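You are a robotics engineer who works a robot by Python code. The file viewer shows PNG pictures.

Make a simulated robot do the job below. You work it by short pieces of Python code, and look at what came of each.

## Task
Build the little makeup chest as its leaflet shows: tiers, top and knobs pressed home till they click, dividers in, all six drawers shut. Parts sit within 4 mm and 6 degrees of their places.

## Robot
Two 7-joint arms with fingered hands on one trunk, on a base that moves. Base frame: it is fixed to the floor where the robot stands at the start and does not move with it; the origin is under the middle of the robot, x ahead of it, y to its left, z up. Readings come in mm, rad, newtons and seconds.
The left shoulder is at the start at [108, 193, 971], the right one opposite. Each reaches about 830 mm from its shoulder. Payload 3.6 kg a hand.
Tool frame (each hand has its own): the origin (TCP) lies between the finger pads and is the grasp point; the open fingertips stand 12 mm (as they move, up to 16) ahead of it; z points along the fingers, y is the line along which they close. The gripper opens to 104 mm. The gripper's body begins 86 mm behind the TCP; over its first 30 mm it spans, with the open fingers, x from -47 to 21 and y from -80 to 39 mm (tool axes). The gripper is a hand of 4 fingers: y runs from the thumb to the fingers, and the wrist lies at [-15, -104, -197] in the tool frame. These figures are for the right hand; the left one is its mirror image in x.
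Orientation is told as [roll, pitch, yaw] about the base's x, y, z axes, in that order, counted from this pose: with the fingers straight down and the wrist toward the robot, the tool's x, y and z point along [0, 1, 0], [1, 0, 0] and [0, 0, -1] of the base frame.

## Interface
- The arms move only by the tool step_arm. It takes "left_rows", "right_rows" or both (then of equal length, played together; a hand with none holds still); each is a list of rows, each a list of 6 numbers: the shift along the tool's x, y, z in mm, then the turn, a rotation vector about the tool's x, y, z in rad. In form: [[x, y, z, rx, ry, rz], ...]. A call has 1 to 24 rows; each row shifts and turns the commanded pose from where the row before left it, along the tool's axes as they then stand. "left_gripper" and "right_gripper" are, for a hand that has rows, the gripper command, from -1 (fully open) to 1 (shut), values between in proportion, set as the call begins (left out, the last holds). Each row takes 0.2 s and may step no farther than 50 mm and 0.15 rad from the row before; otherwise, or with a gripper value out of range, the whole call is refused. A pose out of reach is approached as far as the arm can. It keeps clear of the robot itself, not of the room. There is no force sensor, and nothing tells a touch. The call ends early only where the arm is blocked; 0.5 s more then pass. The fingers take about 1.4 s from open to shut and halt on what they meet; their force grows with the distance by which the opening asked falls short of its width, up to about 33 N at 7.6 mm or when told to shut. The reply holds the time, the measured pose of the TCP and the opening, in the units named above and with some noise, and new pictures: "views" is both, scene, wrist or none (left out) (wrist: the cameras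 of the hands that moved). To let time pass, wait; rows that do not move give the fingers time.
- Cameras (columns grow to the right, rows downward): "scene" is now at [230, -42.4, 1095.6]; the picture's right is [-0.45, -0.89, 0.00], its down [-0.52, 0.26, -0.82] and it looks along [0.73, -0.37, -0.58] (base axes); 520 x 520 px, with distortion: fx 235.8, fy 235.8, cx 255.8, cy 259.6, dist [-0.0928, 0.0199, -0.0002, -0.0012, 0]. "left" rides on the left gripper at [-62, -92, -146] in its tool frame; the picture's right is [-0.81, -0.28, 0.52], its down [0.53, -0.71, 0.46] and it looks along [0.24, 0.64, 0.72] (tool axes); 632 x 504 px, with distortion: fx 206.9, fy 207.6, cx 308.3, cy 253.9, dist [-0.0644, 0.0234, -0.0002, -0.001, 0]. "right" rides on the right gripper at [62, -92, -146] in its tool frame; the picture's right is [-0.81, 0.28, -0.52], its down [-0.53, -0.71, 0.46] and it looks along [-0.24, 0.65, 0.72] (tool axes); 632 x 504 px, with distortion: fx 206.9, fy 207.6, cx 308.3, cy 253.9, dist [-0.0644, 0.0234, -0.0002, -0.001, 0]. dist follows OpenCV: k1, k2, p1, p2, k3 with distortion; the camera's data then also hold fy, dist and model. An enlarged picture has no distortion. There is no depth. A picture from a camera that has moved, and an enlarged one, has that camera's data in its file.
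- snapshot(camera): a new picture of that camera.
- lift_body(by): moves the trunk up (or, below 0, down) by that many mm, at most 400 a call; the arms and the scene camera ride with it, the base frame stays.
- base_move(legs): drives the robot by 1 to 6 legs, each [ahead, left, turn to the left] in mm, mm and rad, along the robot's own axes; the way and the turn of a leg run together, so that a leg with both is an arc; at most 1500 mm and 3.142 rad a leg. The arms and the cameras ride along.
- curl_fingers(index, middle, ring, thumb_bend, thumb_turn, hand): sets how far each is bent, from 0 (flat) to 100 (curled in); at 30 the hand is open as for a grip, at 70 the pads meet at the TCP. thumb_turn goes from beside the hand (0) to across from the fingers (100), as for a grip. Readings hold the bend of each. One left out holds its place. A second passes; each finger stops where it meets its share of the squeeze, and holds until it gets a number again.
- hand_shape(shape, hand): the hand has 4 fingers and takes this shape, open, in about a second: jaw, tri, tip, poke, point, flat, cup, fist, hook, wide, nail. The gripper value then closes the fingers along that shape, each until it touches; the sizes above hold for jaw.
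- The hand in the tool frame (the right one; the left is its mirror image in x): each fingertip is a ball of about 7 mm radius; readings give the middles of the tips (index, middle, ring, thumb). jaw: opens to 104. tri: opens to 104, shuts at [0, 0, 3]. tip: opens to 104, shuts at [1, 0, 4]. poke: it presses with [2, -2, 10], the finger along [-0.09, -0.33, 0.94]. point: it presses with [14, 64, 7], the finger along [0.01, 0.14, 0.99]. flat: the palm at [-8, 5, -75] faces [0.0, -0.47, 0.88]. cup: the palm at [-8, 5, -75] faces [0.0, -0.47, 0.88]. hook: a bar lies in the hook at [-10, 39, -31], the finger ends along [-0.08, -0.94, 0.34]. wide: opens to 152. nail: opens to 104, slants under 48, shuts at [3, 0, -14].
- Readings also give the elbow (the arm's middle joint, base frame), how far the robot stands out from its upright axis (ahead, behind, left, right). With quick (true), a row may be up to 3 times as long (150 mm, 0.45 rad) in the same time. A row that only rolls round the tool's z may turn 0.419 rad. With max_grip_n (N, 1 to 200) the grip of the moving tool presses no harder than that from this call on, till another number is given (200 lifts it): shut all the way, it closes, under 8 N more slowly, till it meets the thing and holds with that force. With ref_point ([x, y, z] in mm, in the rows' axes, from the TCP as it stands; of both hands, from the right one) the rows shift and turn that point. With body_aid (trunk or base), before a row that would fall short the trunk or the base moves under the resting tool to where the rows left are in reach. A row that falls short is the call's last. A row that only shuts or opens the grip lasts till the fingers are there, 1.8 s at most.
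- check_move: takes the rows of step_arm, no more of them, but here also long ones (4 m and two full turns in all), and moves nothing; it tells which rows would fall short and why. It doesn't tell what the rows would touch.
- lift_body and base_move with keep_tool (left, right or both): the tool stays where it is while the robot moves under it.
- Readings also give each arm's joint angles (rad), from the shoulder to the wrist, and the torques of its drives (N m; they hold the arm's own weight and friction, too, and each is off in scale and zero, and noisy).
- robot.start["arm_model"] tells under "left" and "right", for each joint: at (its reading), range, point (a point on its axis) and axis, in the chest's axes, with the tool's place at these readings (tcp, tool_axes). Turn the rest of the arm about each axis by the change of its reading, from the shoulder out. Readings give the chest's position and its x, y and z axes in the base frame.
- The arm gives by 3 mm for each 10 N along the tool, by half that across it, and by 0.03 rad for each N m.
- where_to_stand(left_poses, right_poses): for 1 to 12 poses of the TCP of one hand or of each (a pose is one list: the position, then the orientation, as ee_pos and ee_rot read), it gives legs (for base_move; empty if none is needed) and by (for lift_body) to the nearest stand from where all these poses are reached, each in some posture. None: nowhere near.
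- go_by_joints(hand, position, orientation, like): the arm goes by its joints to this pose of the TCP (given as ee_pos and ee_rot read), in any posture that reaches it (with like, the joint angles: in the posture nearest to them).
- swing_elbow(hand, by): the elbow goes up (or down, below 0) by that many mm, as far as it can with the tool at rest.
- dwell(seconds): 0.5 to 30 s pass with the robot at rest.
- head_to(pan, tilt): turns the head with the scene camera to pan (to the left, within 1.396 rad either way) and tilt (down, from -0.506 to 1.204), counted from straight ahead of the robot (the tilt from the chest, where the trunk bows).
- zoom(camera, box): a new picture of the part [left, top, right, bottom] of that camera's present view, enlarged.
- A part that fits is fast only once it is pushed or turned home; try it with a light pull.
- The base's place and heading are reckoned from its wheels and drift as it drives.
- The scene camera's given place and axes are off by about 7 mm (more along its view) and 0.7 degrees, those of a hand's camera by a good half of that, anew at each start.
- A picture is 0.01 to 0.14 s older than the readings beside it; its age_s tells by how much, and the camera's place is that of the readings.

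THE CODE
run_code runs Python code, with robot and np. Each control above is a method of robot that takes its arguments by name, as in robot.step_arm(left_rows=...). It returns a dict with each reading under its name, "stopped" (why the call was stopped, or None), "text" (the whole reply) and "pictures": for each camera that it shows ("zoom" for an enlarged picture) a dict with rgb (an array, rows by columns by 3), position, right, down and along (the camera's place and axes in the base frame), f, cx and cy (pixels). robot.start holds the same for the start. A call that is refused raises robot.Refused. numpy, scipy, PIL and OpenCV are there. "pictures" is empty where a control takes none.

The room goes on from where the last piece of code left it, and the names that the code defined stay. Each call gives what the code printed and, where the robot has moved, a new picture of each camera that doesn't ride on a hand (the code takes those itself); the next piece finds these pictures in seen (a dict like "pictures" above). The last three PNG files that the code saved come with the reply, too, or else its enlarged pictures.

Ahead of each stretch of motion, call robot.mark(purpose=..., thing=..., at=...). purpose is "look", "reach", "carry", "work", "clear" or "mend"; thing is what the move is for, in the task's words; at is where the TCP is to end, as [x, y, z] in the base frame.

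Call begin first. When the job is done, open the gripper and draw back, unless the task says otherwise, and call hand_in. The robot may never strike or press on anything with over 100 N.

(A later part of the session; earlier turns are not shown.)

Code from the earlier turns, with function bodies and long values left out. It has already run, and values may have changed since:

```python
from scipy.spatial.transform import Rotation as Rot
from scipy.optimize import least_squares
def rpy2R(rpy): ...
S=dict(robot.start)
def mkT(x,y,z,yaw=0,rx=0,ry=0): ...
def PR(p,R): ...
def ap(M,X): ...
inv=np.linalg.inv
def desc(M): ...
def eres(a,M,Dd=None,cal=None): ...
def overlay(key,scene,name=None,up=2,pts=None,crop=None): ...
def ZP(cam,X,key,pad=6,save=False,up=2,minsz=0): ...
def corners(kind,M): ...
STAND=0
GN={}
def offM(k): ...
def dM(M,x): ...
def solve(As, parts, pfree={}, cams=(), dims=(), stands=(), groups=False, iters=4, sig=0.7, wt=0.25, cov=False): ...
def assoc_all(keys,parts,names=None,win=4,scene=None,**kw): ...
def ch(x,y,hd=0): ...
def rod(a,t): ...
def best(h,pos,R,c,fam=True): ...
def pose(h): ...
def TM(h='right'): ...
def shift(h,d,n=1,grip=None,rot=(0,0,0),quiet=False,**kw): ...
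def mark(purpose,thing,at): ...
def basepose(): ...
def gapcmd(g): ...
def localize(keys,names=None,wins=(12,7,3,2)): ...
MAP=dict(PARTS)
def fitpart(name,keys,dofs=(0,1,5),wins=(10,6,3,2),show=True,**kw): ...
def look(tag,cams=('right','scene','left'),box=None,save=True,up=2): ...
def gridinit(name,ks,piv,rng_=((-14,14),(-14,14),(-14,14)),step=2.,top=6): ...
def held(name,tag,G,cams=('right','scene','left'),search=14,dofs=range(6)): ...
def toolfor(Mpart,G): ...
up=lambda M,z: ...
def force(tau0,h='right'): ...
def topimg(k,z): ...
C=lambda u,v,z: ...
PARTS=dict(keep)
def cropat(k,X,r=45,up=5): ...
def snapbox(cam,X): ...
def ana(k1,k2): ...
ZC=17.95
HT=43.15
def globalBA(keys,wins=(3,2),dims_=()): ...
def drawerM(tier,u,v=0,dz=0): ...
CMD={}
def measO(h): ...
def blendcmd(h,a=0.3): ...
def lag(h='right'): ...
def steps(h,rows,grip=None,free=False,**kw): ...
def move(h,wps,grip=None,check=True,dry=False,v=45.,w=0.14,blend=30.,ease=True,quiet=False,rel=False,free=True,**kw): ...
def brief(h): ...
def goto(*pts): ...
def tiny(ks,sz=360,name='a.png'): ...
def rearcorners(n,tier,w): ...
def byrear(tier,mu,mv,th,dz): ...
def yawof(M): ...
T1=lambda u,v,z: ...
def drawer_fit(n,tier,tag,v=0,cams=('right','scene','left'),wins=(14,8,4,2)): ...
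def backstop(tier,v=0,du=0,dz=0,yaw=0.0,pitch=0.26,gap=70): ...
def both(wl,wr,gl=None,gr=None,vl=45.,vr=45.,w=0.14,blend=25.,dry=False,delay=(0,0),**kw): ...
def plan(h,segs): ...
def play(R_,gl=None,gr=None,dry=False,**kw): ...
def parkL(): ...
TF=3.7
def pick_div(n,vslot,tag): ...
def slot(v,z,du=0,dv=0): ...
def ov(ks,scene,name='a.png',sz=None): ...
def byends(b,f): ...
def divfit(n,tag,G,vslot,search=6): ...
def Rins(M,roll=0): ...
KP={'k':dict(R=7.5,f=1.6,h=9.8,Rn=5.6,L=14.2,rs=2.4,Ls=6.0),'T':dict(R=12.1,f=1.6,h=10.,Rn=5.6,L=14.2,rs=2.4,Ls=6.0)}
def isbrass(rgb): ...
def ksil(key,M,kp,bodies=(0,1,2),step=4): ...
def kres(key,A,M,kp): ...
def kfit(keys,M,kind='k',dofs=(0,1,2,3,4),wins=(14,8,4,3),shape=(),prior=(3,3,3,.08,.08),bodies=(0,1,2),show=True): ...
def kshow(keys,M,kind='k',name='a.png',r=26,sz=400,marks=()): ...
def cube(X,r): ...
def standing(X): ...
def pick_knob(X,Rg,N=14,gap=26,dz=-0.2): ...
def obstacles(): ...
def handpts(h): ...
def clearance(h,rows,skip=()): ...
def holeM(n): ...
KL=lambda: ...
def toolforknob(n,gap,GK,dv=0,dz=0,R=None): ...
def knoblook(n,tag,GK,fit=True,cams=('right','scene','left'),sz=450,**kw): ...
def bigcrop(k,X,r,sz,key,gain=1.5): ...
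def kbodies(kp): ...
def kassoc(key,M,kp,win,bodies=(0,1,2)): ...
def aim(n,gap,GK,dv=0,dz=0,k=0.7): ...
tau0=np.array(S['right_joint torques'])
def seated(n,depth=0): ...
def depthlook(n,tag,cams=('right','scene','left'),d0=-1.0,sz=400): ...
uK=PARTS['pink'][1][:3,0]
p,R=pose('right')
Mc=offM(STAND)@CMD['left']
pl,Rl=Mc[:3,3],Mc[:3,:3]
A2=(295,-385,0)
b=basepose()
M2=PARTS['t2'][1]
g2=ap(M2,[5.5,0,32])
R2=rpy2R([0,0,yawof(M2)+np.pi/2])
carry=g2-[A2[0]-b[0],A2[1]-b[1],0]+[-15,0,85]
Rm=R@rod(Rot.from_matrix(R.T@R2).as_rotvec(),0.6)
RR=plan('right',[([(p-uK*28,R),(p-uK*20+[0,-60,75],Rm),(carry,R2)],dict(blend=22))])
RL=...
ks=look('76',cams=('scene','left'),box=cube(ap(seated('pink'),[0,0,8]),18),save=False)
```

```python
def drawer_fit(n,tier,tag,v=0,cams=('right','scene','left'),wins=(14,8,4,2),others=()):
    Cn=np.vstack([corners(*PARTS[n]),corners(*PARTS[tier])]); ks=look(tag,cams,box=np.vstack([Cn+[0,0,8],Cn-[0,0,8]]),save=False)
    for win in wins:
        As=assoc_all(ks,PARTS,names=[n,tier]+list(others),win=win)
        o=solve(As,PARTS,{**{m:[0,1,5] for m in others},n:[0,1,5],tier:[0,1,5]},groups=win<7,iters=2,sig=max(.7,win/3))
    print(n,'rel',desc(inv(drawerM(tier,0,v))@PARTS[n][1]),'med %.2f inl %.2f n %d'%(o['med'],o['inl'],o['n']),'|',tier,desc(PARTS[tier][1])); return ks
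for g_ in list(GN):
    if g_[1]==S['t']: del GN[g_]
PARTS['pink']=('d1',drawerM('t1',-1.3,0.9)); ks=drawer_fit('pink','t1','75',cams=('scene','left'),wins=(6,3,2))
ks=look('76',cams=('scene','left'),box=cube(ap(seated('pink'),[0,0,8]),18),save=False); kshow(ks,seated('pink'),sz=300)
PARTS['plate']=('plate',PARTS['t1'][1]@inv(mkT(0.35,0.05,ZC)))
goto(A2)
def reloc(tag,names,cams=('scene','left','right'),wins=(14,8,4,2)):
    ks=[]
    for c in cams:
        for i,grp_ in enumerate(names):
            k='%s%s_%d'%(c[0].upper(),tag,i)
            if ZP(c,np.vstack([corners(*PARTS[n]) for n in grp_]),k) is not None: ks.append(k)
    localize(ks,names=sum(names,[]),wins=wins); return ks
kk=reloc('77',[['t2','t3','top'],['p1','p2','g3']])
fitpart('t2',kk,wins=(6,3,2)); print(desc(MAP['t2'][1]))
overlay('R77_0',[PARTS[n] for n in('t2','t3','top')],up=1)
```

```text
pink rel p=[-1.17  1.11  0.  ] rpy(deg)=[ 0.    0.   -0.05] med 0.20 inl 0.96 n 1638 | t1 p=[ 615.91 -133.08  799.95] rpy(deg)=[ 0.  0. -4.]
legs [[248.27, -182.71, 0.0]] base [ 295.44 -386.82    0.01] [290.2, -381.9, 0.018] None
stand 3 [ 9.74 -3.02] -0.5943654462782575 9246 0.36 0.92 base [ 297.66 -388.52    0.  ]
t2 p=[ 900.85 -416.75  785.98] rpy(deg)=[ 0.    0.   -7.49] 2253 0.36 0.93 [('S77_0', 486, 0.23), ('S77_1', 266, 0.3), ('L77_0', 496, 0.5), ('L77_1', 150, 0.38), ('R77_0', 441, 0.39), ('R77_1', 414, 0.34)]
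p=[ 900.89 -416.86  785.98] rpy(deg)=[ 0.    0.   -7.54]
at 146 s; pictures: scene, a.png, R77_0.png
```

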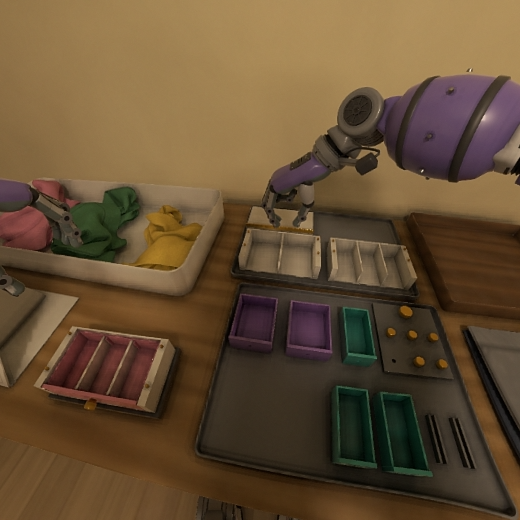

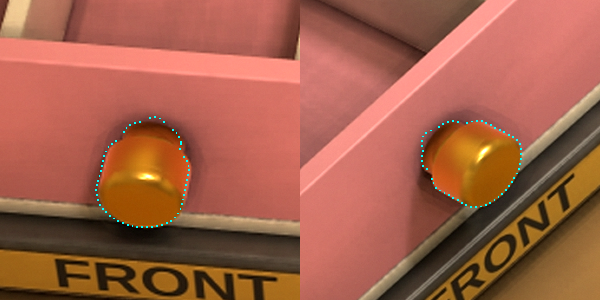

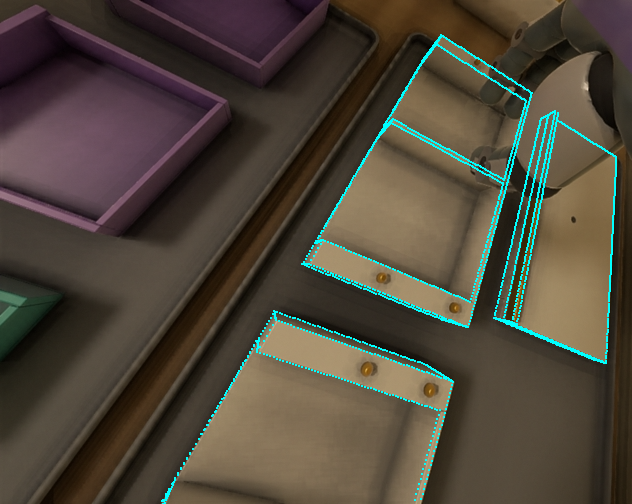

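```python
def approach_check(n,tag,tol=2.5,cams=('right','scene','left')):
    old=PARTS[n][1].copy(); C_=corners(*PARTS[n]); ks=look(tag,cams,box=np.vstack([C_+[0,0,8],C_-[0,0,5]]),save=False)
    o=fitpart(n,ks,wins=(8,4,2)); ok=np.linalg.norm(PARTS[n][1][:3,3]-old[:3,3])<tol and o['inl']>0.6; return ok,ks
M2=PARTS['t2'][1]; g2=ap(M2,[5.5,0,31]); R2=rpy2R([0,0,yawof(M2)+np.pi/2])
move('right',[(g2+[0,0,30],R2)],v=30)
ok,ks=approach_check('t2','78')
if ok:
    M2=PARTS['t2'][1]; g2=ap(M2,[5.5,0,31])
    move('right',[(g2,R2)],v=16,rel=True); shift('right',[0,0,0],n=1,grip=1,quiet=True); print(S['right_fingertips'])
    G=inv(TM())@M2; p,R=pose('right'); mark('carry','two-bay tier',T1(5.5,0,HT+31))
    move('right',[(p+[-1,0,12],R),(p+[-12,5,95],R)],v=28,blend=5)
    G,ks=held('t2','79',G,search=8)
ov(ks,[PARTS['t2']],sz=260)
```

```text
right t 147.8 p [ 905.71 -416.04  844.6 ] rpy [-0.06  0.   82.48] gap 26.1 lag [-0.42  1.   -1.67] q [ 2.2  0.5 -1.8  1.2  2.2 -0.9 -0.9] elb [ 674. -681. 1094.] 
t2 p=[ 900.8  -416.88  785.98] rpy(deg)=[ 0.    0.   -7.37] 1249 0.69 0.67 [('R78', 391, 1.7), ('S78', 403, 0.49), ('L78', 455, 0.5)]
right t 149.0 p [ 905.41 -415.44  817.2 ] rpy [-0.06  0.   82.48] gap 26.1 lag [-0.87  2.21 -1.02] q [ 2.1  0.4 -1.8  1.2  2.2 -0.9 -1. ] elb [ 675. -679. 1080.] 
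[[8.9, 5.0, 2.8], [-9.0, 5.3, 2.8], [-25.2, -7.7, -62.1], [0.0, -6.7, 1.6]]
right t 152.6 p [ 893.66 -410.41  912.4 ] rpy [-0.06  0.   82.48] gap 0.0 lag [ 0.32 -0.06  0.28] q [ 2.3  0.5 -1.8  1.3  2.2 -1.  -0.8] elb [ 668. -687. 1134.] 
t2 p=[ 888.48 -412.72  881.67] rpy(deg)=[-2.23  0.91 -8.27] 1189 0.58 0.75 [('R79', 345, 0.7), ('S79', 411, 0.57), ('L79', 433, 0.49)]
in tool p=[ 4.87 -2.96 30.73] rpy(deg)=[ 177.77   -0.97 -179.24]
at 153 s; pictures: scene, a.png
```

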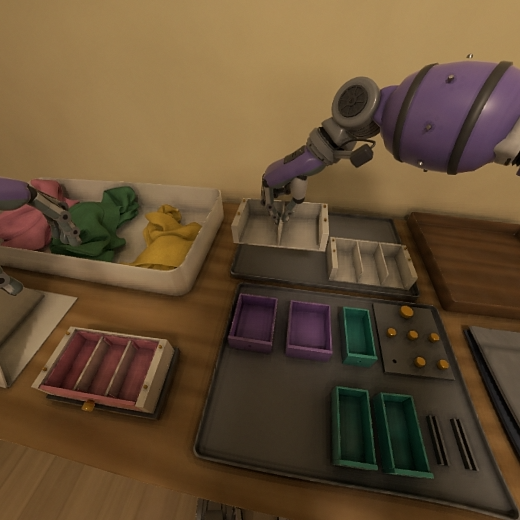

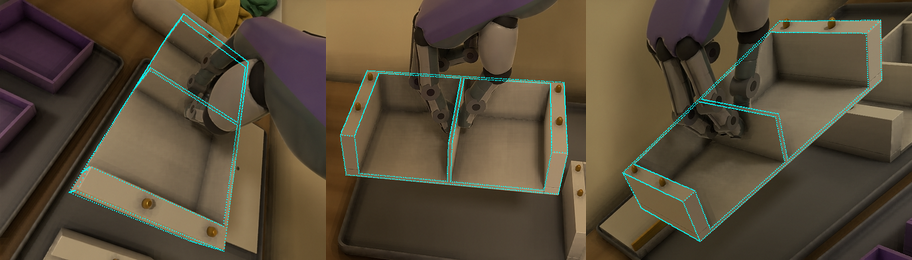

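```python
B=(47,-205,0)
goto(B)
PARTS['t2']=('t2',TM()@G)
kk=reloc('80',[['g1','g2','g3','p2'],['t1','pink']])
G,ks=held('t2','81',G,search=6)
goal=PARTS['t1'][1]@mkT(0,0,HT)
move('right',[toolfor(up(goal,34),G),toolfor(up(goal,12.5),G)],v=30,w=0.08,blend=12)
def relfit(name,ref,tag,G,goalrel,search=6,cams=('right','scene','left'),extra=()):
    kind=PARTS[name][0]; M=TM()@G; PARTS[name]=(kind,M); C=np.vstack([corners(kind,M),corners(*PARTS[ref])]+[corners(*PARTS[e]) for e in extra])
    ks=look(tag,cams,box=np.vstack([C+[0,0,8],C-[0,0,4]]),save=False)
    if search: gridinit(name,ks,ap(TM(),[0,0,3]),((-search,search),)*3,step=max(1,search/4),top=3)
    for win in (7,4,2.5,2):
        As=assoc_all(ks,PARTS,names=[name,ref]+list(extra),win=win)
        o=solve(As,PARTS,{name:list(range(6))},groups=True,iters=2,sig=max(.7,win/3))
    print([(a['key'],a['part'],len(a['ids']),round(float(np.median(np.abs(eres(a,PARTS[a['part']][1])))),2)) for a in As if a['part'] in(name,ref)])
    G=inv(TM())@PARTS[name][1]; print('in tool',desc(G)); print('error to goal',desc(inv(PARTS[ref][1]@goalrel)@PARTS[name][1])); return G,ks
G,ks=relfit('t2','t1','82',G,mkT(0,0,HT),extra=['pink','plate'])
ov(ks,[PARTS[n] for n in('t2','t1','pink','plate')],sz=380)
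```

```text
legs [[-251.69, 184.98, 0.0]] base [  54.91 -209.46    0.  ] [46.2, -204.9, 0.008] None
stand 4 [ 8.78 -1.58] -0.6089165422848603 2909 0.73 0.59 base [  53.9  -208.03    0.  ]
t2 p=[ 643.27 -233.6   879.83] rpy(deg)=[-2.47  0.24 -8.8 ] 1046 0.57 0.7 [('R81', 336, 0.66), ('S81', 422, 0.45), ('L81', 288, 0.67)]
in tool p=[ 4.18 -3.   32.16] rpy(deg)=[ 177.53   -0.3  -178.84]
right t 157.2 p [ 619.33 -132.57  888.4 ] rpy [-0.57 -2.35 87.05] gap 0.0 lag [-0.45 -0.63  0.36] q [ 2.3  0.3 -1.8  1.3  2.2 -0.9 -0.8] elb [ 439. -459. 1123.] 
[('R82', 't2', 395, 0.38), ('R82', 't1', 174, 0.27), ('S82', 't2', 424, 0.18), ('S82', 't1', 220, 0.38), ('L82', 't2', 443, 0.24), ('L82', 't1', 255, 0.39)]
in tool p=[ 6.02 -1.04 30.59] rpy(deg)=[ 177.53   -1.34 -179.41]
error to goal p=[-2.34  0.85 14.63] rpy(deg)=[-0.12  0.79  0.5 ]
at 157 s; pictures: scene, a.png
```

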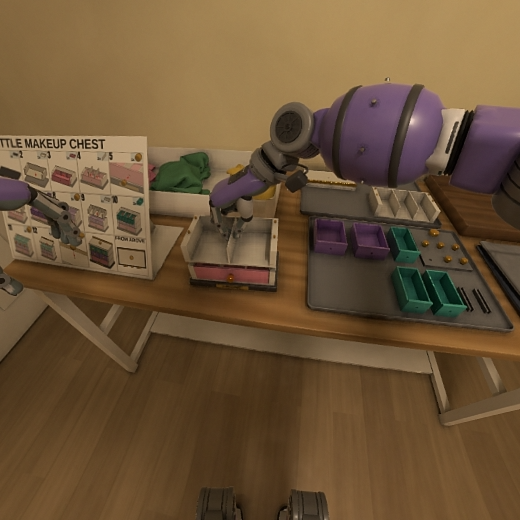

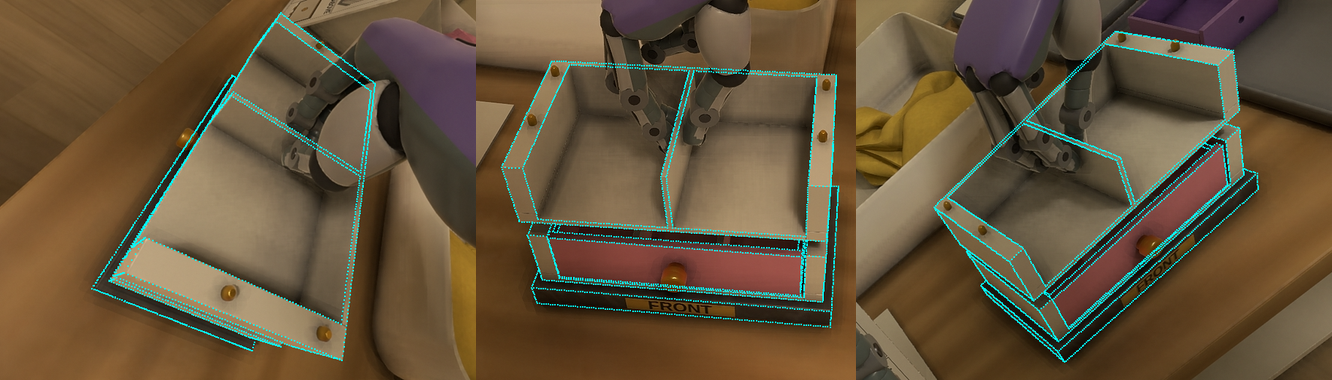

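```python
move('right',[toolfor(up(goal,8.5),G)],v=5,w=0.03,rel=True)
G,ks=relfit('t2','t1','83',G,mkT(0,0,HT),search=3,extra=['pink','plate']); tiny(ks[1:2],150)
```

```text
right t 158.3 p [ 622.33 -132.11  882.7 ] rpy [-1.09 -2.58 86.71] gap 0.0 lag [0.5  0.64 0.51] q [ 2.3  0.3 -1.8  1.3  2.2 -0.8 -0.8] elb [ 435. -461. 1119.] 
[('R83', 't2', 394, 0.3), ('R83', 't1', 244, 0.24), ('S83', 't2', 416, 0.17), ('S83', 't1', 215, 0.33), ('L83', 't2', 439, 0.21), ('L83', 't1', 252, 0.34)]
in tool p=[ 6.68 -2.36 30.59] rpy(deg)=[ 177.47   -1.11 -179.31]
error to goal p=[0.24 0.37 8.81] rpy(deg)=[0.06 0.05 0.02]
at 158 s; pictures: scene, a.png
```

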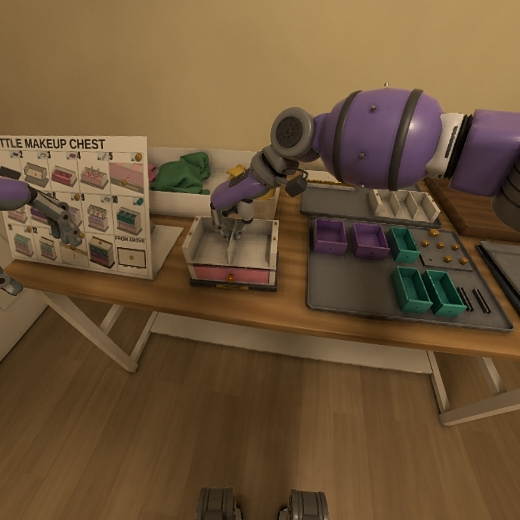

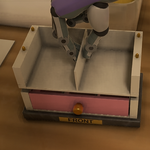

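```python
mark('work','two-bay tier',toolfor(goal,G)[0])
tau0=np.array(S['right_joint torques'])
move('right',[toolfor(up(goal,0.5),G)],v=4,w=0.03,rel=True,free=False)
G,ks=relfit('t2','t1','84',G,mkT(0,0,HT),search=0,extra=['pink','plate']); print(force(tau0)); tiny(ks[1:2],150)
```

```text
right t 159.3 p [ 620.52 -132.79  875.2 ] rpy [-1.03 -2.69 86.82] gap 0.0 lag [-1.02  0.29  1.32] q [ 2.3  0.3 -1.8  1.3  2.2 -0.8 -0.8] elb [ 439. -459. 1114.] 
[('R84', 't2', 350, 0.58), ('R84', 't1', 194, 0.33), ('S84', 't2', 401, 0.43), ('S84', 't1', 181, 0.56), ('L84', 't2', 389, 0.42), ('L84', 't1', 228, 0.45)]
in tool p=[ 6.83 -1.83 29.41] rpy(deg)=[ 177.37    0.95 -179.02]
error to goal p=[-1.72  0.08  2.52] rpy(deg)=[ 0.08 -1.93 -0.25]
[ 0.23 -0.55 -3.03]
at 159 s; pictures: scene, a.png
```

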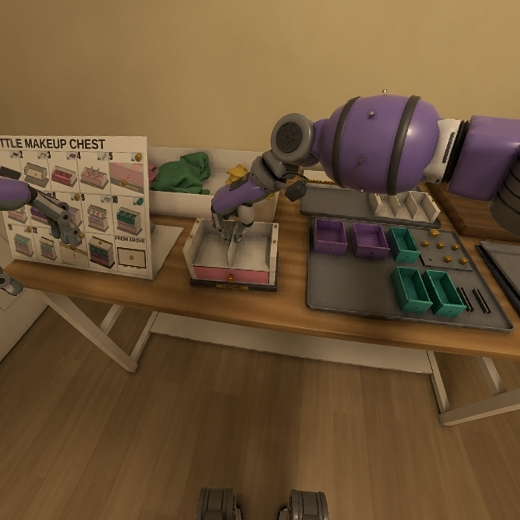

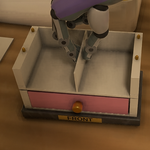

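```python
move('right',[toolfor(up(goal,-0.5),G)],v=2,w=0.02,rel=True,free=False)
G,ks=relfit('t2','t1','85',G,mkT(0,0,HT),search=3,extra=['pink','plate']); print(force(tau0)); ov(ks[1:],[PARTS[n] for n in('t2','t1')],sz=400)
```

```text
right t 160.2 p [ 622.52 -133.31  874.8 ] rpy [ 0.8  -2.69 86.82] gap 0.0 lag [-1.74 -0.02  4.16] q [ 2.2  0.3 -1.8  1.2  2.2 -0.9 -0.8] elb [ 442. -454. 1106.] 
[('R85', 't2', 376, 0.53), ('R85', 't1', 207, 0.31), ('S85', 't2', 433, 0.16), ('S85', 't1', 177, 0.38), ('L85', 't2', 434, 0.19), ('L85', 't1', 225, 0.41)]
in tool p=[ 6.61 -1.71 30.35] rpy(deg)=[ 177.47    1.   -178.88]
error to goal p=[-0.42 -0.15  1.4 ] rpy(deg)=[ 0.15 -0.15 -0.3 ]
[ 4.18  1.68 -5.76]
at 160 s; pictures: scene, a.png
```

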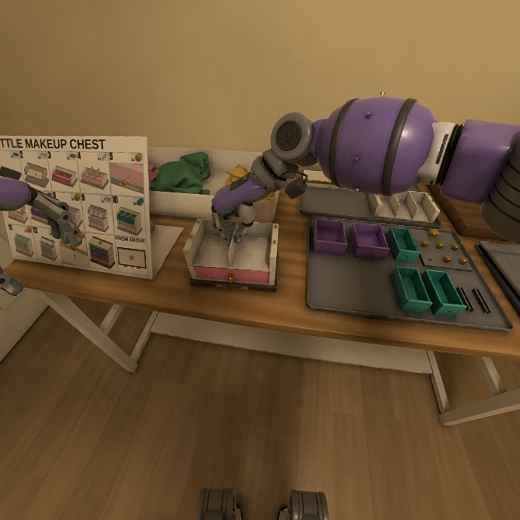

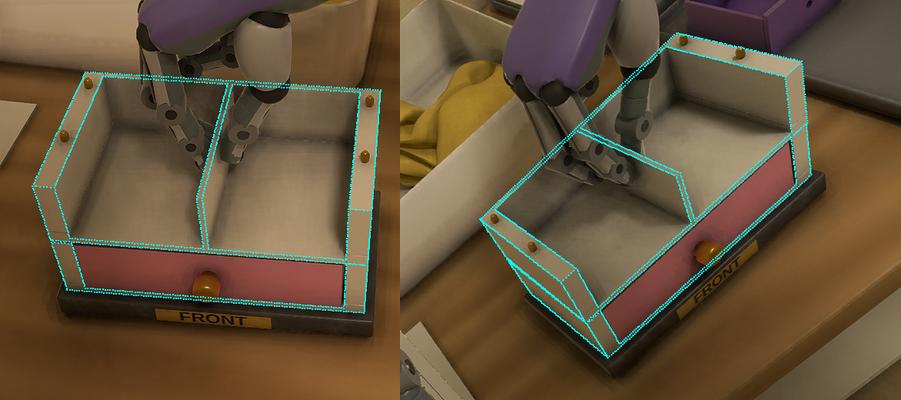

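```python
shift('right',[-0.7,0,-9],n=3)
G,ks=relfit('t2','t1','86',G,mkT(0,0,HT),search=0,extra=['pink','plate']); print(force(tau0),S['right_fingertips'])
ZP('left',[T1(-55,92,30),T1(-20,92,60),T1(-55,60,30)],'a',save=False,up=1); ZP('scene',[T1(-55,-92,30),T1(-40,-92,60),T1(-55,-60,30)],'b',save=False,up=1); tiny(['a','b'],350)
```

```text
right t 161.1 p [ 622.14 -131.7   874.4 ] rpy [ 0.63 -2.92 86.82] gap 0.0 lag [-1.43  1.63 12.76] q [ 2.2  0.3 -1.8  1.3  2.2 -0.9 -0.8] elb [ 438. -452. 1106.] 
[('R86', 't2', 318, 0.48), ('R86', 't1', 83, 0.54), ('S86', 't2', 414, 0.34), ('S86', 't1', 207, 0.3), ('L86', 't2', 432, 0.28), ('L86', 't1', 217, 0.57)]
in tool p=[ 6.87 -3.21 30.46] rpy(deg)=[ 177.02    1.59 -179.17]
error to goal p=[-1.07  0.05  0.79] rpy(deg)=[-0.07 -0.92 -0.05]
[  3.93   3.06 -20.82] [[7.7, 3.7, 2.6], [-9.0, 4.1, 2.8], [-24.2, -3.5, -65.6], [0.0, -6.7, 1.6]]
at 161 s; pictures: scene, a.png
```

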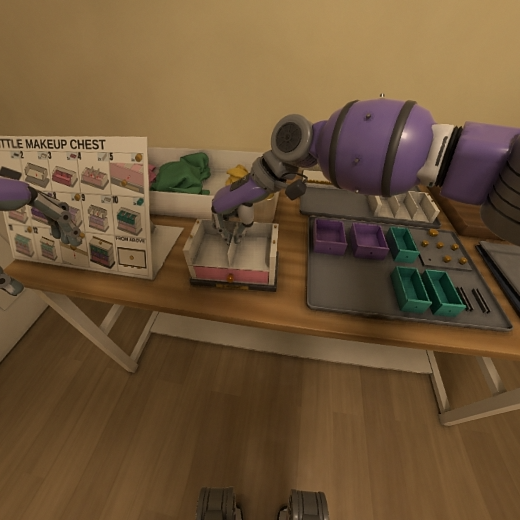

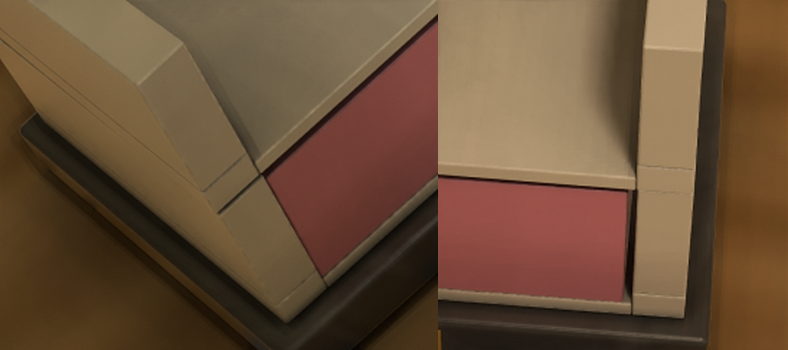

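```python
shift('right',[0,0,-6],n=2)
G,ks=relfit('t2','t1','87',G,mkT(0,0,HT),search=2,extra=['pink','plate']); print(force(tau0),S['right_fingertips'])
ZP('left',[T1(55,92,30),T1(15,92,60),T1(55,80,60)],'a',save=False,up=1); ZP('left',[T1(-55,92,30),T1(-15,92,60),T1(-55,75,30)],'b',save=False,up=1); ZP('right',[T1(55,-92,30),T1(-55,-92,60),T1(55,-80,60)],'c',save=False,up=1); tiny(['a','b','c'],420)
```

```text
right t 161.8 p [ 621.63 -132.5   873.4 ] rpy [ 0.46 -3.21 86.6 ] gap 0.0 lag [-1.93  0.88 17.76] q [ 2.2  0.3 -1.8  1.3  2.2 -0.9 -0.8] elb [ 437. -456. 1107.] 
[('R87', 't2', 365, 0.54), ('R87', 't1', 193, 0.29), ('S87', 't2', 459, 0.14), ('S87', 't1', 188, 0.3), ('L87', 't2', 428, 0.22), ('L87', 't1', 228, 0.33)]
in tool p=[ 6.13 -2.59 28.56] rpy(deg)=[ 176.94    0.62 -179.1 ]
error to goal p=[-0.69 -0.08  1.69] rpy(deg)=[ 0.14 -0.11 -0.31]
[  4.74   5.27 -32.1 ] [[7.7, 3.7, 2.6], [-9.0, 4.1, 2.8], [-24.2, -3.5, -65.6], [0.0, -6.7, 1.6]]
at 162 s; pictures: scene, a.png
```

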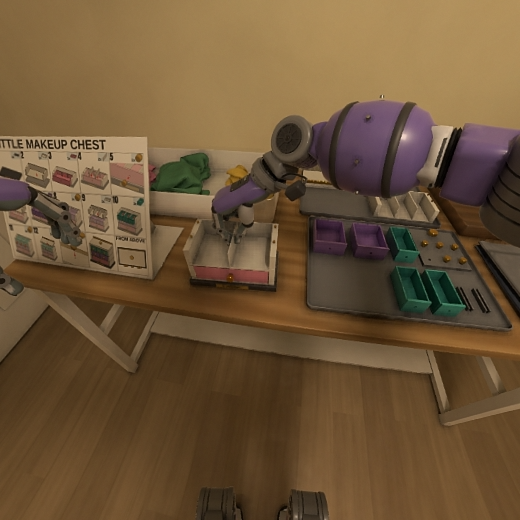

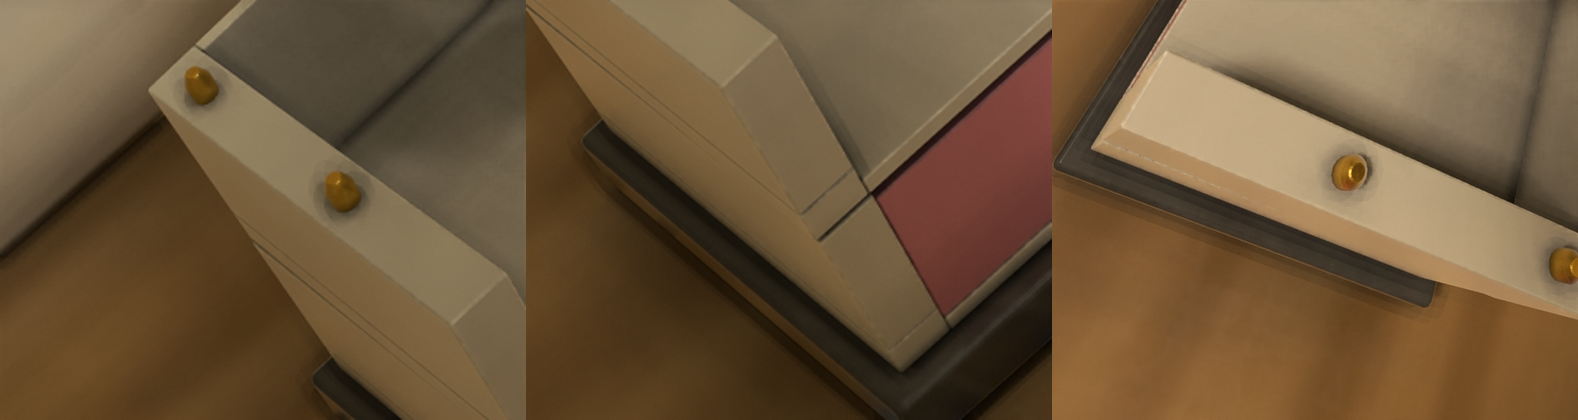

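```python
zp=pose('right')[0][2]
shift('right',[1,0,17.8+5],n=4)
print('rose',pose('right')[0][2]-zp,force(tau0))
G,ks=relfit('t2','t1','88',G,mkT(0,0,HT),search=2,extra=['pink','plate'])
ZP('left',[T1(55,92,30),T1(15,92,60),T1(55,80,60)],'a',save=False,up=1); ZP('left',[T1(-55,92,30),T1(-15,92,60),T1(-55,75,30)],'b',save=False,up=1); ZP('scene',[T1(-55,-92,30),T1(-40,-92,60),T1(-55,-60,30)],'c',save=False,up=1); tiny(['a','b','c'],350)
```

```text
right t 162.9 p [ 623.54 -131.72  874.9 ] rpy [ 0.92 -2.46 86.88] gap 0.0 lag [-1.14  1.36 -3.54] q [ 2.2  0.3 -1.8  1.2  2.2 -0.9 -0.8] elb [ 437. -452. 1114.] 
rose 1.5 [ 3.5  -0.4   4.62]
[('R88', 't2', 343, 0.44), ('R88', 't1', 174, 0.15), ('S88', 't2', 413, 0.44), ('S88', 't1', 177, 0.27), ('L88', 't2', 438, 0.2), ('L88', 't1', 230, 0.75)]
in tool p=[ 7.2  -3.21 31.01] rpy(deg)=[ 177.72    0.52 -178.84]
error to goal p=[-0.16 -0.11  0.8 ] rpy(deg)=[ 0.17  0.45 -0.26]
at 163 s; pictures: scene, a.png
```

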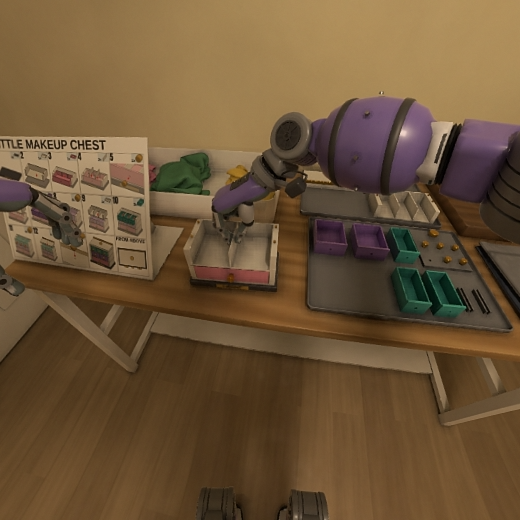

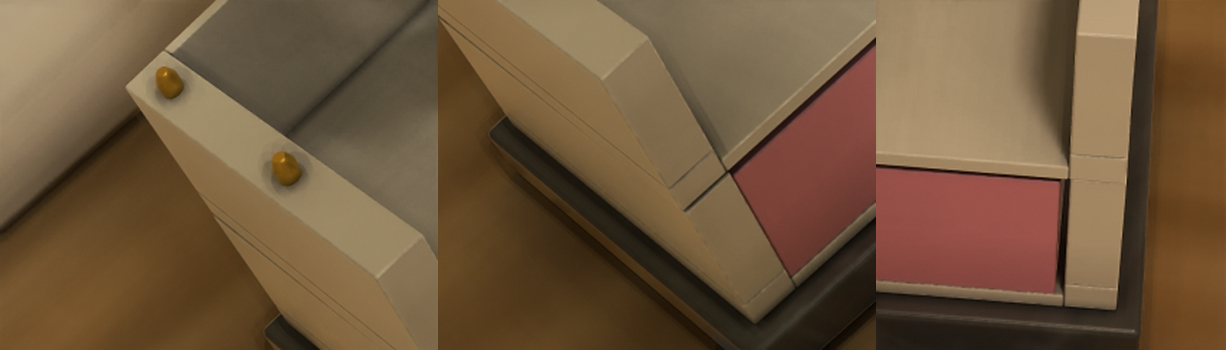

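```python
HT=44.0
PARTS['t2']=('t2',PARTS['t1'][1]@mkT(-0.3,0,HT))
shift('right',[0,0,-3.5],n=1,grip=gapcmd(24),quiet=True)
def dgrasp(n): M=PARTS[n][1]; return ap(M,[-45.6,0,28]),rpy2R([0,0,yawof(M)])
p,R=pose('right'); g,Rg=dgrasp('p1')
mark('reach','first purple drawer',g)
move('right',[(p+[0,0,45],R),((p+g)/2*[1,1,0]+[0,-20,915],rpy2R([0,0,0.6])),(g+[0,0,32],Rg)],blend=22)
ok,ks=approach_check('p1','89',tol=3)
def chestfit(tag,names,cams=('scene','left'),wins=(7,4,2)):
    # rigid fit of the built chest (x, y, yaw), others keep their place on it
    ref=names[0]; rel={n:inv(PARTS[ref][1])@PARTS[n][1] for n in BUILT}; C_=np.vstack([corners(*PARTS[n]) for n in names]); ks=look(tag,cams,box=np.vstack([C_+[0,0,8],C_-[0,0,4]]),save=False)
    for win in wins:
        As=assoc_all(ks,PARTS,names=names,win=win); M0=PARTS[ref][1].copy()
        def f(x):
            M=dM(M0,[x[0],x[1],0,0,0,x[2]]); return np.concatenate([eres(a,M@rel[a['part']]) for a in As])
        s=least_squares(f,np.zeros(3),loss='cauchy',f_scale=max(.7,win/3),x_scale=[1,1,.01]); M=dM(M0,[s.x[0],s.x[1],0,0,0,s.x[2]])
        for n in BUILT: PARTS[n]=(PARTS[n][0],M@rel[n])
    print('chest',desc(PARTS['t1'][1]),'med',np.median(np.abs(s.fun)).round(2)); return ks
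BUILT=['plate','t1','pink','dv1','dv2','t2']
PARTS['dv1']=('div',slot(26,4)); PARTS['dv2']=('div',slot(-26,4))
kc=chestfit('90',['t2','t1','plate'])
keep=PARTS['t2']; fitpart('t2',kc,dofs=range(6),wins=(3,2)); print(desc(inv(PARTS['t1'][1])@PARTS['t2'][1])); PARTS['t2']=keep
ov(kc+ks[:1],[PARTS[n] for n in('t2','t1','pink','plate','p1')],sz=330)
```

```text
right t 167.3 p [ 673.34 -357.76  849.1 ] rpy [-0.11  0.11 -7.08] gap 24.3 lag [-0.66 -0.12  2.22] q [ 2.5  0.6 -2.2  1.7  1.1 -1.   1.5] elb [ 393. -558. 1155.] 
p1 p=[ 719.2  -364.05  785.93] rpy(deg)=[ 0.    0.   -7.22] 369 0.41 0.76 [('R89', 137, 0.33), ('S89', 127, 0.35), ('L89', 105, 0.63)]
chest p=[ 616.11 -132.71  799.95] rpy(deg)=[ 0.    0.   -3.88] med 0.68
t2 p=[ 616.73 -132.03  843.71] rpy(deg)=[ 0.47 -0.5  -3.69] 821 0.36 0.78 [('S90', 344, 0.33), ('L90', 477, 0.38)]
p=[ 0.57  0.72 43.76] rpy(deg)=[ 0.47 -0.5   0.19]
at 167 s; pictures: scene, a.png
```

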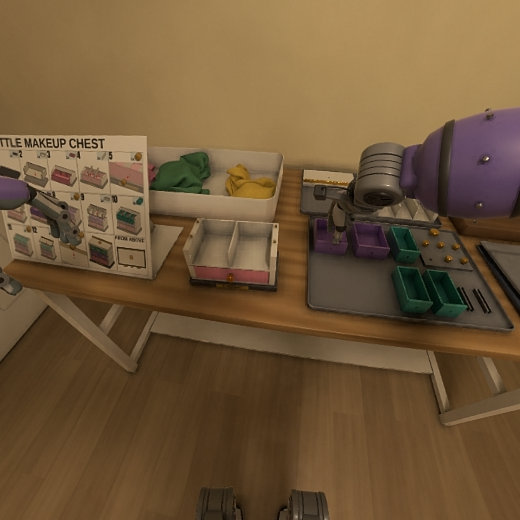

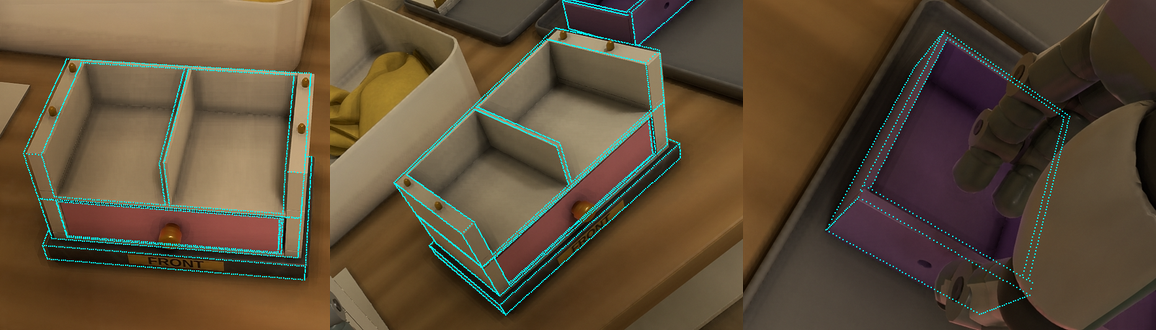

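```python
def bayM(tier,u,v,z): return PARTS[tier][1]@mkT(u,v,z)
def fetch_drawer(n,tier,v,label):
    g,Rg=dgrasp(n)
    move('right',[(g,Rg)],v=16,rel=True); shift('right',[0,0,0],n=1,grip=1,quiet=True)
    G=inv(TM())@PARTS[n][1]; p,R=pose('right'); mark('carry',label,toolfor(bayM(tier,-1.3,v,TF),G)[0])
    a,Ra=toolfor(bayM(tier,-9,v,43.15+6),G); zt=a[2]+22
    move('right',[(p+[0,0,20],R),([p[0]-15,p[1]+25,zt-10],R),([a[0],a[1]-30,zt],Ra),(a,Ra)],blend=24)
    return G
def dfit(n,tier,tag,G,v,w,search=6,extra=()):
    kind=PARTS[n][0]; M=TM()@G; PARTS[n]=(kind,M); C_=np.vstack([corners(kind,M),ap(PARTS[tier][1],[[x,v+y,z] for x in(-52,52) for y in(-w/2-30,w/2+30) for z in(0,50)])])
    ks=look(tag,box=np.vstack([C_+[0,0,4],C_-[0,0,4]]),save=False)
    if search: gridinit(n,ks,ap(TM(),[0,0,3]),((-search,search),)*3,step=max(1,search/4),top=3)
    for win in (8,5,2.5,2):
        As=assoc_all(ks,PARTS,names=[n,tier]+list(extra),win=win)
        o=solve(As,PARTS,{n:list(range(6))},groups=True,iters=2,sig=max(.7,win/3))
    print([(a['key'][0],a['part'],len(a['ids']),round(float(np.median(np.abs(eres(a,PARTS[a['part']][1])))),2)) for a in As if a['part'] in(n,tier)])
    G=inv(TM())@PARTS[n][1]; Mr=inv(bayM(tier,0,v,0))@PARTS[n][1]; print('in bay',desc(Mr),'rear/front mid',ap(Mr,[[48,0,0],[-48,0,0]]).round(2).tolist()); return G,ks
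G=fetch_drawer('p1','t2',39.75,'first purple drawer')
G,ks=dfit('p1','t2','91',G,39.75,74.3,extra=['t1','pink'])
ov(ks,[PARTS[n] for n in('t2','p1')],sz=300)
```

```text
right t 168.4 p [ 673.23 -358.36  812.3 ] rpy [-0.06 -0.23 -7.48] gap 24.3 lag [-1.01 -0.15  0.41] q [ 2.4  0.6 -2.2  1.7  1.  -0.9  1.5] elb [ 398. -552. 1137.] 
right t 172.8 p [561.97 -90.86 920.6 ] rpy [ 0.17 -0.11 -3.93] gap 0.6 lag [-0.86 -0.93  0.58] q [ 2.5  0.  -1.9  1.7  1.3 -1.4  1.8] elb [ 427. -368. 1196.] 
[('R', 'p1', 136, 0.35), ('R', 't2', 163, 0.75), ('S', 'p1', 163, 0.44), ('S', 't2', 231, 0.35), ('L', 'p1', 152, 0.36), ('L', 't2', 274, 0.38)]
in bay p=[-16.03  -0.12  43.03] rpy(deg)=[0.27 8.04 1.11] rear/front mid [[31.49, 0.8, 36.31], [-63.55, -1.04, 49.75]]
at 173 s; pictures: scene, a.png
```

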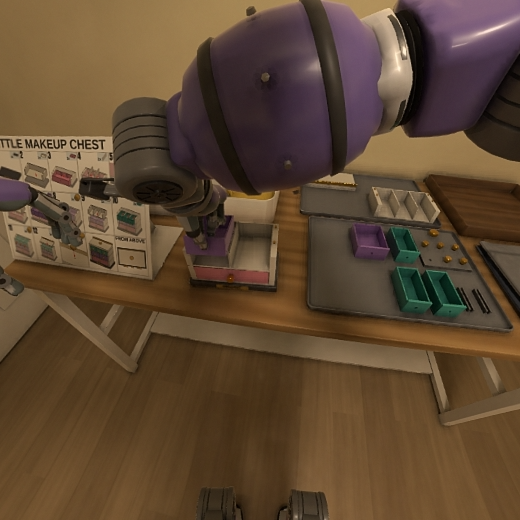

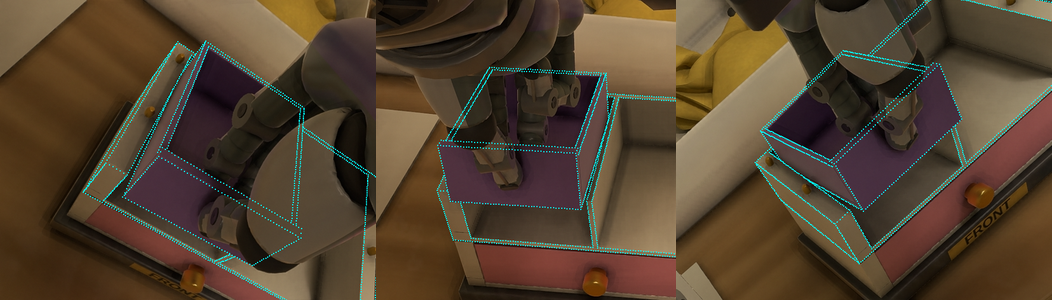

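```python
def bayP(tier,u,v,z,pitch,yaw=0): return PARTS[tier][1]@mkT(u,v,z,np.radians(yaw),0,np.radians(pitch))
move('right',[toolfor(bayP('t2',-14,39.75,40,7),G),toolfor(bayP('t2',-11,39.75,24,4),G)],v=8,w=0.03,rel=True,blend=2,free=False)
G,ks=dfit('p1','t2','92',G,39.75,74.3,search=4,extra=['t1','pink']); ov(ks[1:],[PARTS[n] for n in('t2','p1')],sz=240)
```

```text
right t 174.2 p [565.28 -89.3  898.7 ] rpy [-0.17 -4.07 -5.08] gap 0.2 lag [-0.4  -0.14  0.65] q [ 2.5 -0.  -1.9  1.7  1.2 -1.4  1.9] elb [ 427. -359. 1186.] 
[('R', 'p1', 116, 0.29), ('R', 't2', 139, 0.73), ('S', 'p1', 128, 0.31), ('S', 't2', 203, 0.41), ('L', 'p1', 120, 0.29), ('L', 't2', 245, 0.42)]
in bay p=[-11.77   0.56  23.05] rpy(deg)=[ 0.47  5.04 -0.18] rear/front mid [[36.04, 0.4, 18.83], [-59.58, 0.71, 27.26]]
at 174 s; pictures: scene, a.png
```

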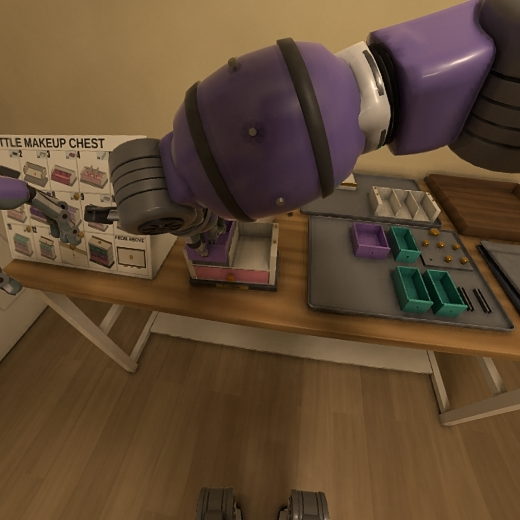

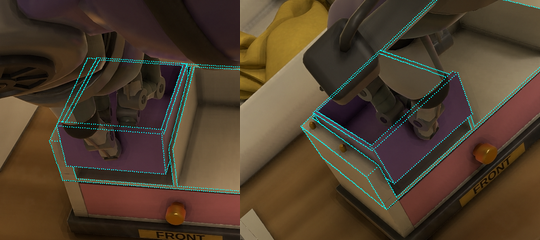

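```python
def seat_drawer(n,tier,v,G,tag,w,extra):
    mark('work','drawer',toolfor(bayP(tier,-1.3,v,TF,0),G)[0])
    move('right',[toolfor(bayP(tier,-9,v,TF+2.0,1.5),G),toolfor(bayP(tier,-1.5,v,TF+0.8,0.8),G)],v=8,w=0.03,rel=True,blend=2,free=False)
    G,ks=dfit(n,tier,tag,G,v,w,search=3,extra=extra); return G,ks
G,ks=seat_drawer('p1','t2',39.75,G,'93',74.3,['t1','pink']); tiny(ks[1:],200)
```

```text
right t 175.6 p [574.76 -91.6  876.7 ] rpy [-0.8  -8.37 -4.73] gap 0.3 lag [ 0.98 -1.43  0.32] q [ 2.4 -0.  -1.9  1.7  1.  -1.5  1.9] elb [ 439. -359. 1147.] 
[('R', 'p1', 89, 0.56), ('R', 't2', 175, 0.54), ('S', 'p1', 48, 0.27), ('S', 't2', 117, 0.28), ('L', 'p1', 66, 0.3), ('L', 't2', 230, 0.32)]
in bay p=[-0.64 -0.92  3.97] rpy(deg)=[-0.8   0.89 -0.74] rear/front mid [[47.35, -1.54, 3.23], [-48.63, -0.3, 4.72]]
at 176 s; pictures: scene, a.png
```

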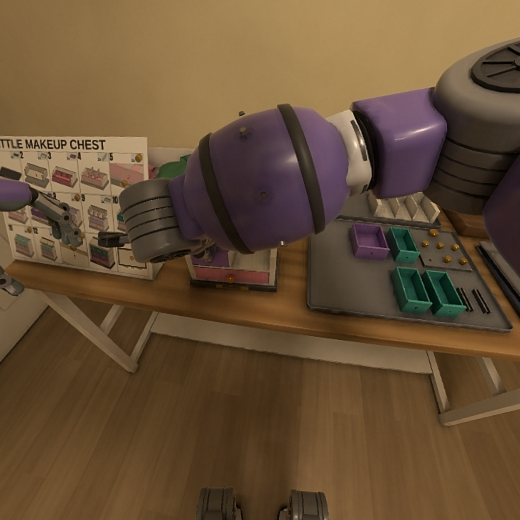

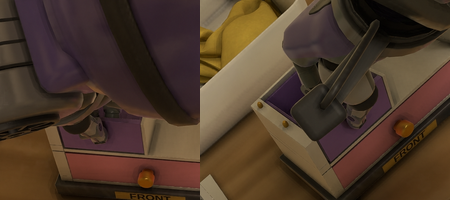

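```python
def leave_and_go(n,label,zc):
    shift('right',[0,0,0],n=1,grip=gapcmd(22),quiet=True)
    p,R=pose('right'); g,Rg=dgrasp(n); mark('reach',label,g)
    move('right',[([p[0]-2,p[1],zc],R),([(p[0]+g[0])/2,p[1]*0.4+g[1]*0.6,zc],Rg),(g+[0,0,32],Rg)],blend=18)
leave_and_go('p2','second purple drawer',925)
ok,ks=approach_check('p2','94',tol=3); print(ok)
PARTS['p1']=('d2',drawerM('t2',-1.3,39.75)); BUILT.append('p1')
kc=chestfit('95',['t2','t1','plate'])
kd=drawer_fit('p1','t2','96',v=39.75,cams=('scene','left'),wins=(6,3,2))
ov(kd+ks[:1],[PARTS[n] for n in('t2','p1','p2')],sz=280)
```

```text
right t 179.8 p [ 662.08 -457.55  843.8 ] rpy [ 0.17  0.   -7.08] gap 20.9 lag [ 0.26 -0.65 -1.44] q [ 2.3  0.9 -2.   1.8  1.  -1.   1.2] elb [ 338. -631. 1117.] 
p2 p=[ 706.81 -463.72  785.85] rpy(deg)=[ 0.    0.   -7.27] 486 0.46 0.83 [('R94', 164, 0.32), ('S94', 196, 0.41), ('L94', 126, 0.94)]
True
chest p=[ 616.09 -132.49  799.95] rpy(deg)=[ 0.    0.   -3.85] med 0.7
p1 rel p=[-1.43 -0.22  0.  ] rpy(deg)=[0.   0.   0.06] med 0.23 inl 0.95 n 1498 | t2 p=[ 615.55 -133.71  843.95] rpy(deg)=[ 0.    0.   -4.28]
at 180 s; pictures: scene, a.png
```

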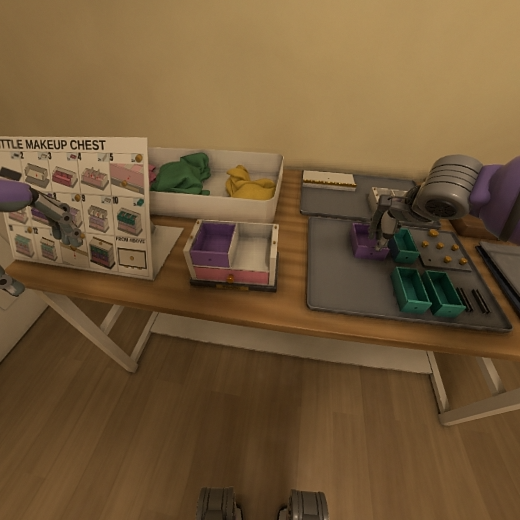

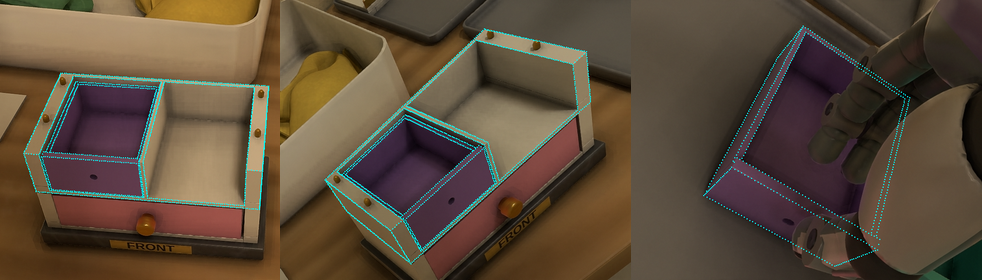

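```python
def fetch_drawer(n,tier,v,label,sag=8.0):
    g,Rg=dgrasp(n)
    move('right',[(g,Rg)],v=16,rel=True); shift('right',[0,0,0],n=1,grip=1,quiet=True)
    piv=mkT(-45.6,0,24.5); G=inv(TM())@PARTS[n][1]@piv@mkT(0,0,0,0,0,np.radians(sag))@inv(piv); p,R=pose('right'); mark('carry',label,toolfor(bayM(tier,-1.3,v,TF),G)[0])
    a,Ra=toolfor(bayP(tier,-13,v,43.15+9.5,4),G); zt=a[2]+22
    move('right',[(p+[0,0,28],R),([p[0]-15,p[1]+25,zt-10],Ra),([a[0],a[1]-30,zt],Ra),(a,Ra)],blend=24)
    return G
G=fetch_drawer('p2','t2',-39.75,'second purple drawer')
G,ks=dfit('p2','t2','97',G,-39.75,74.3,extra=['p1'])
ov(ks,[PARTS[n] for n in('t2','p2')],sz=260)
```

```text
right t 181.1 p [ 661.99 -456.15  814.7 ] rpy [-0.4  -0.06 -7.08] gap 20.9 lag [ 0.48  0.85 -0.41] q [ 2.3  0.9 -2.   1.7  0.9 -0.9  1.2] elb [ 347. -626. 1101.] 
right t 185.2 p [ 558.23 -169.63  928.5 ] rpy [-0.23 -4.01 -4.16] gap 0.1 lag [ 1.86 -1.64 -0.1 ] q [ 2.5  0.3 -1.8  2.   1.1 -1.5  1.8] elb [ 426. -451. 1185.] 
[('R', 'p2', 149, 0.28), ('R', 't2', 228, 0.31), ('S', 'p2', 146, 0.46), ('S', 't2', 274, 0.28), ('L', 'p2', 186, 0.29), ('L', 't2', 327, 0.26)]
in bay p=[-11.15   0.73  52.54] rpy(deg)=[-0.15  3.92  2.09] rear/front mid [[36.71, 2.48, 49.26], [-59.01, -1.01, 55.82]]
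at 185 s; pictures: scene, a.png
```

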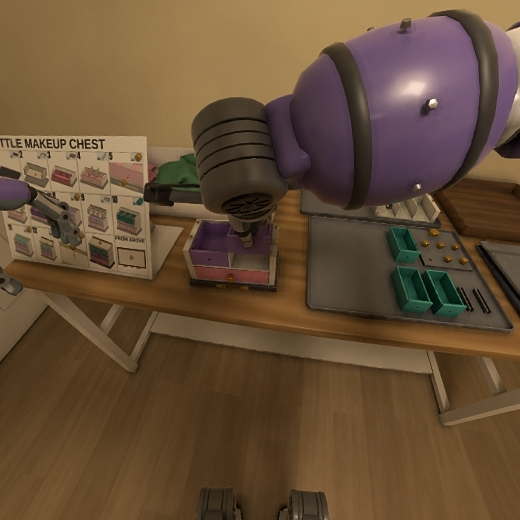

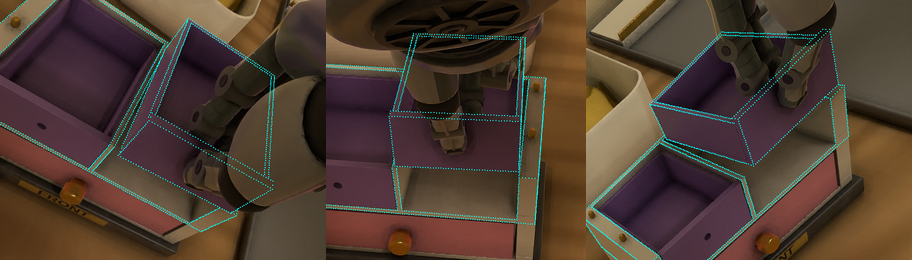

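```python
def lower_drawer(n,tier,v,w,G,tag,extra):
    move('right',[toolfor(bayP(tier,-12,v,48.5,4),G)],v=5,w=0.03,rel=True)
    G,ks=dfit(n,tier,tag+'a',G,v,w,search=2,extra=extra)
    move('right',[toolfor(bayP(tier,-12,v,47,4),G),toolfor(bayP(tier,-12,v,38,4),G)],v=5,w=0.03,rel=True,blend=0.5,free=False)
    G,ks=dfit(n,tier,tag+'b',G,v,w,search=5,extra=extra)
    e=ap(inv(bayM(tier,0,v,0))@PARTS[n][1],[[48,w/2,0],[48,-w/2,0],[0,w/2,0],[0,-w/2,0]]); ok=e[:,2].max()<41.5; print('entered',ok,e[:,2])
    if ok: G,ks=seat_drawer(n,tier,v,G,tag+'c',w,extra)
    return G,ks,ok
G,ks,ok=lower_drawer('p2','t2',-39.75,74.3,G,'98',['p1']); ov(ks[1:],[PARTS[n] for n in('t2','p2')],sz=240)
```

```text
right t 186.1 p [ 554.23 -169.18  925.5 ] rpy [-0.06 -3.9  -6.17] gap 0.1 lag [-0.97 -1.41  0.61] q [ 2.5  0.3 -1.8  2.   1.1 -1.5  1.9] elb [ 426. -446. 1183.] 
[('R', 'p2', 154, 0.28), ('R', 't2', 227, 0.43), ('S', 'p2', 143, 0.25), ('S', 't2', 234, 0.42), ('L', 'p2', 185, 0.29), ('L', 't2', 320, 0.29)]
in bay p=[-14.44   1.25  49.41] rpy(deg)=[0.17 4.26 0.25] rear/front mid [[33.43, 1.46, 45.84], [-62.31, 1.04, 52.98]]
right t 187.4 p [ 556.25 -167.71  914.8 ] rpy [-0.   -4.35 -6.34] gap 0.1 lag [-1.17  1.22  1.52] q [ 2.5  0.2 -1.8  2.   1.1 -1.5  1.9] elb [ 429. -442. 1177.] 
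[('R', 'p2', 85, 0.71), ('R', 't2', 173, 0.54), ('S', 'p2', 93, 0.89), ('S', 't2', 255, 0.34), ('L', 'p2', 152, 0.27), ('L', 't2', 274, 0.41)]
in bay p=[-15.86   4.34  45.67] rpy(deg)=[ 2.67  1.75 -1.12] rear/front mid [[32.1, 3.4, 44.21], [-63.83, 5.28, 47.14]]
entered False [45.94 42.48 47.41 43.94]
at 187 s; pictures: scene, a.png
```

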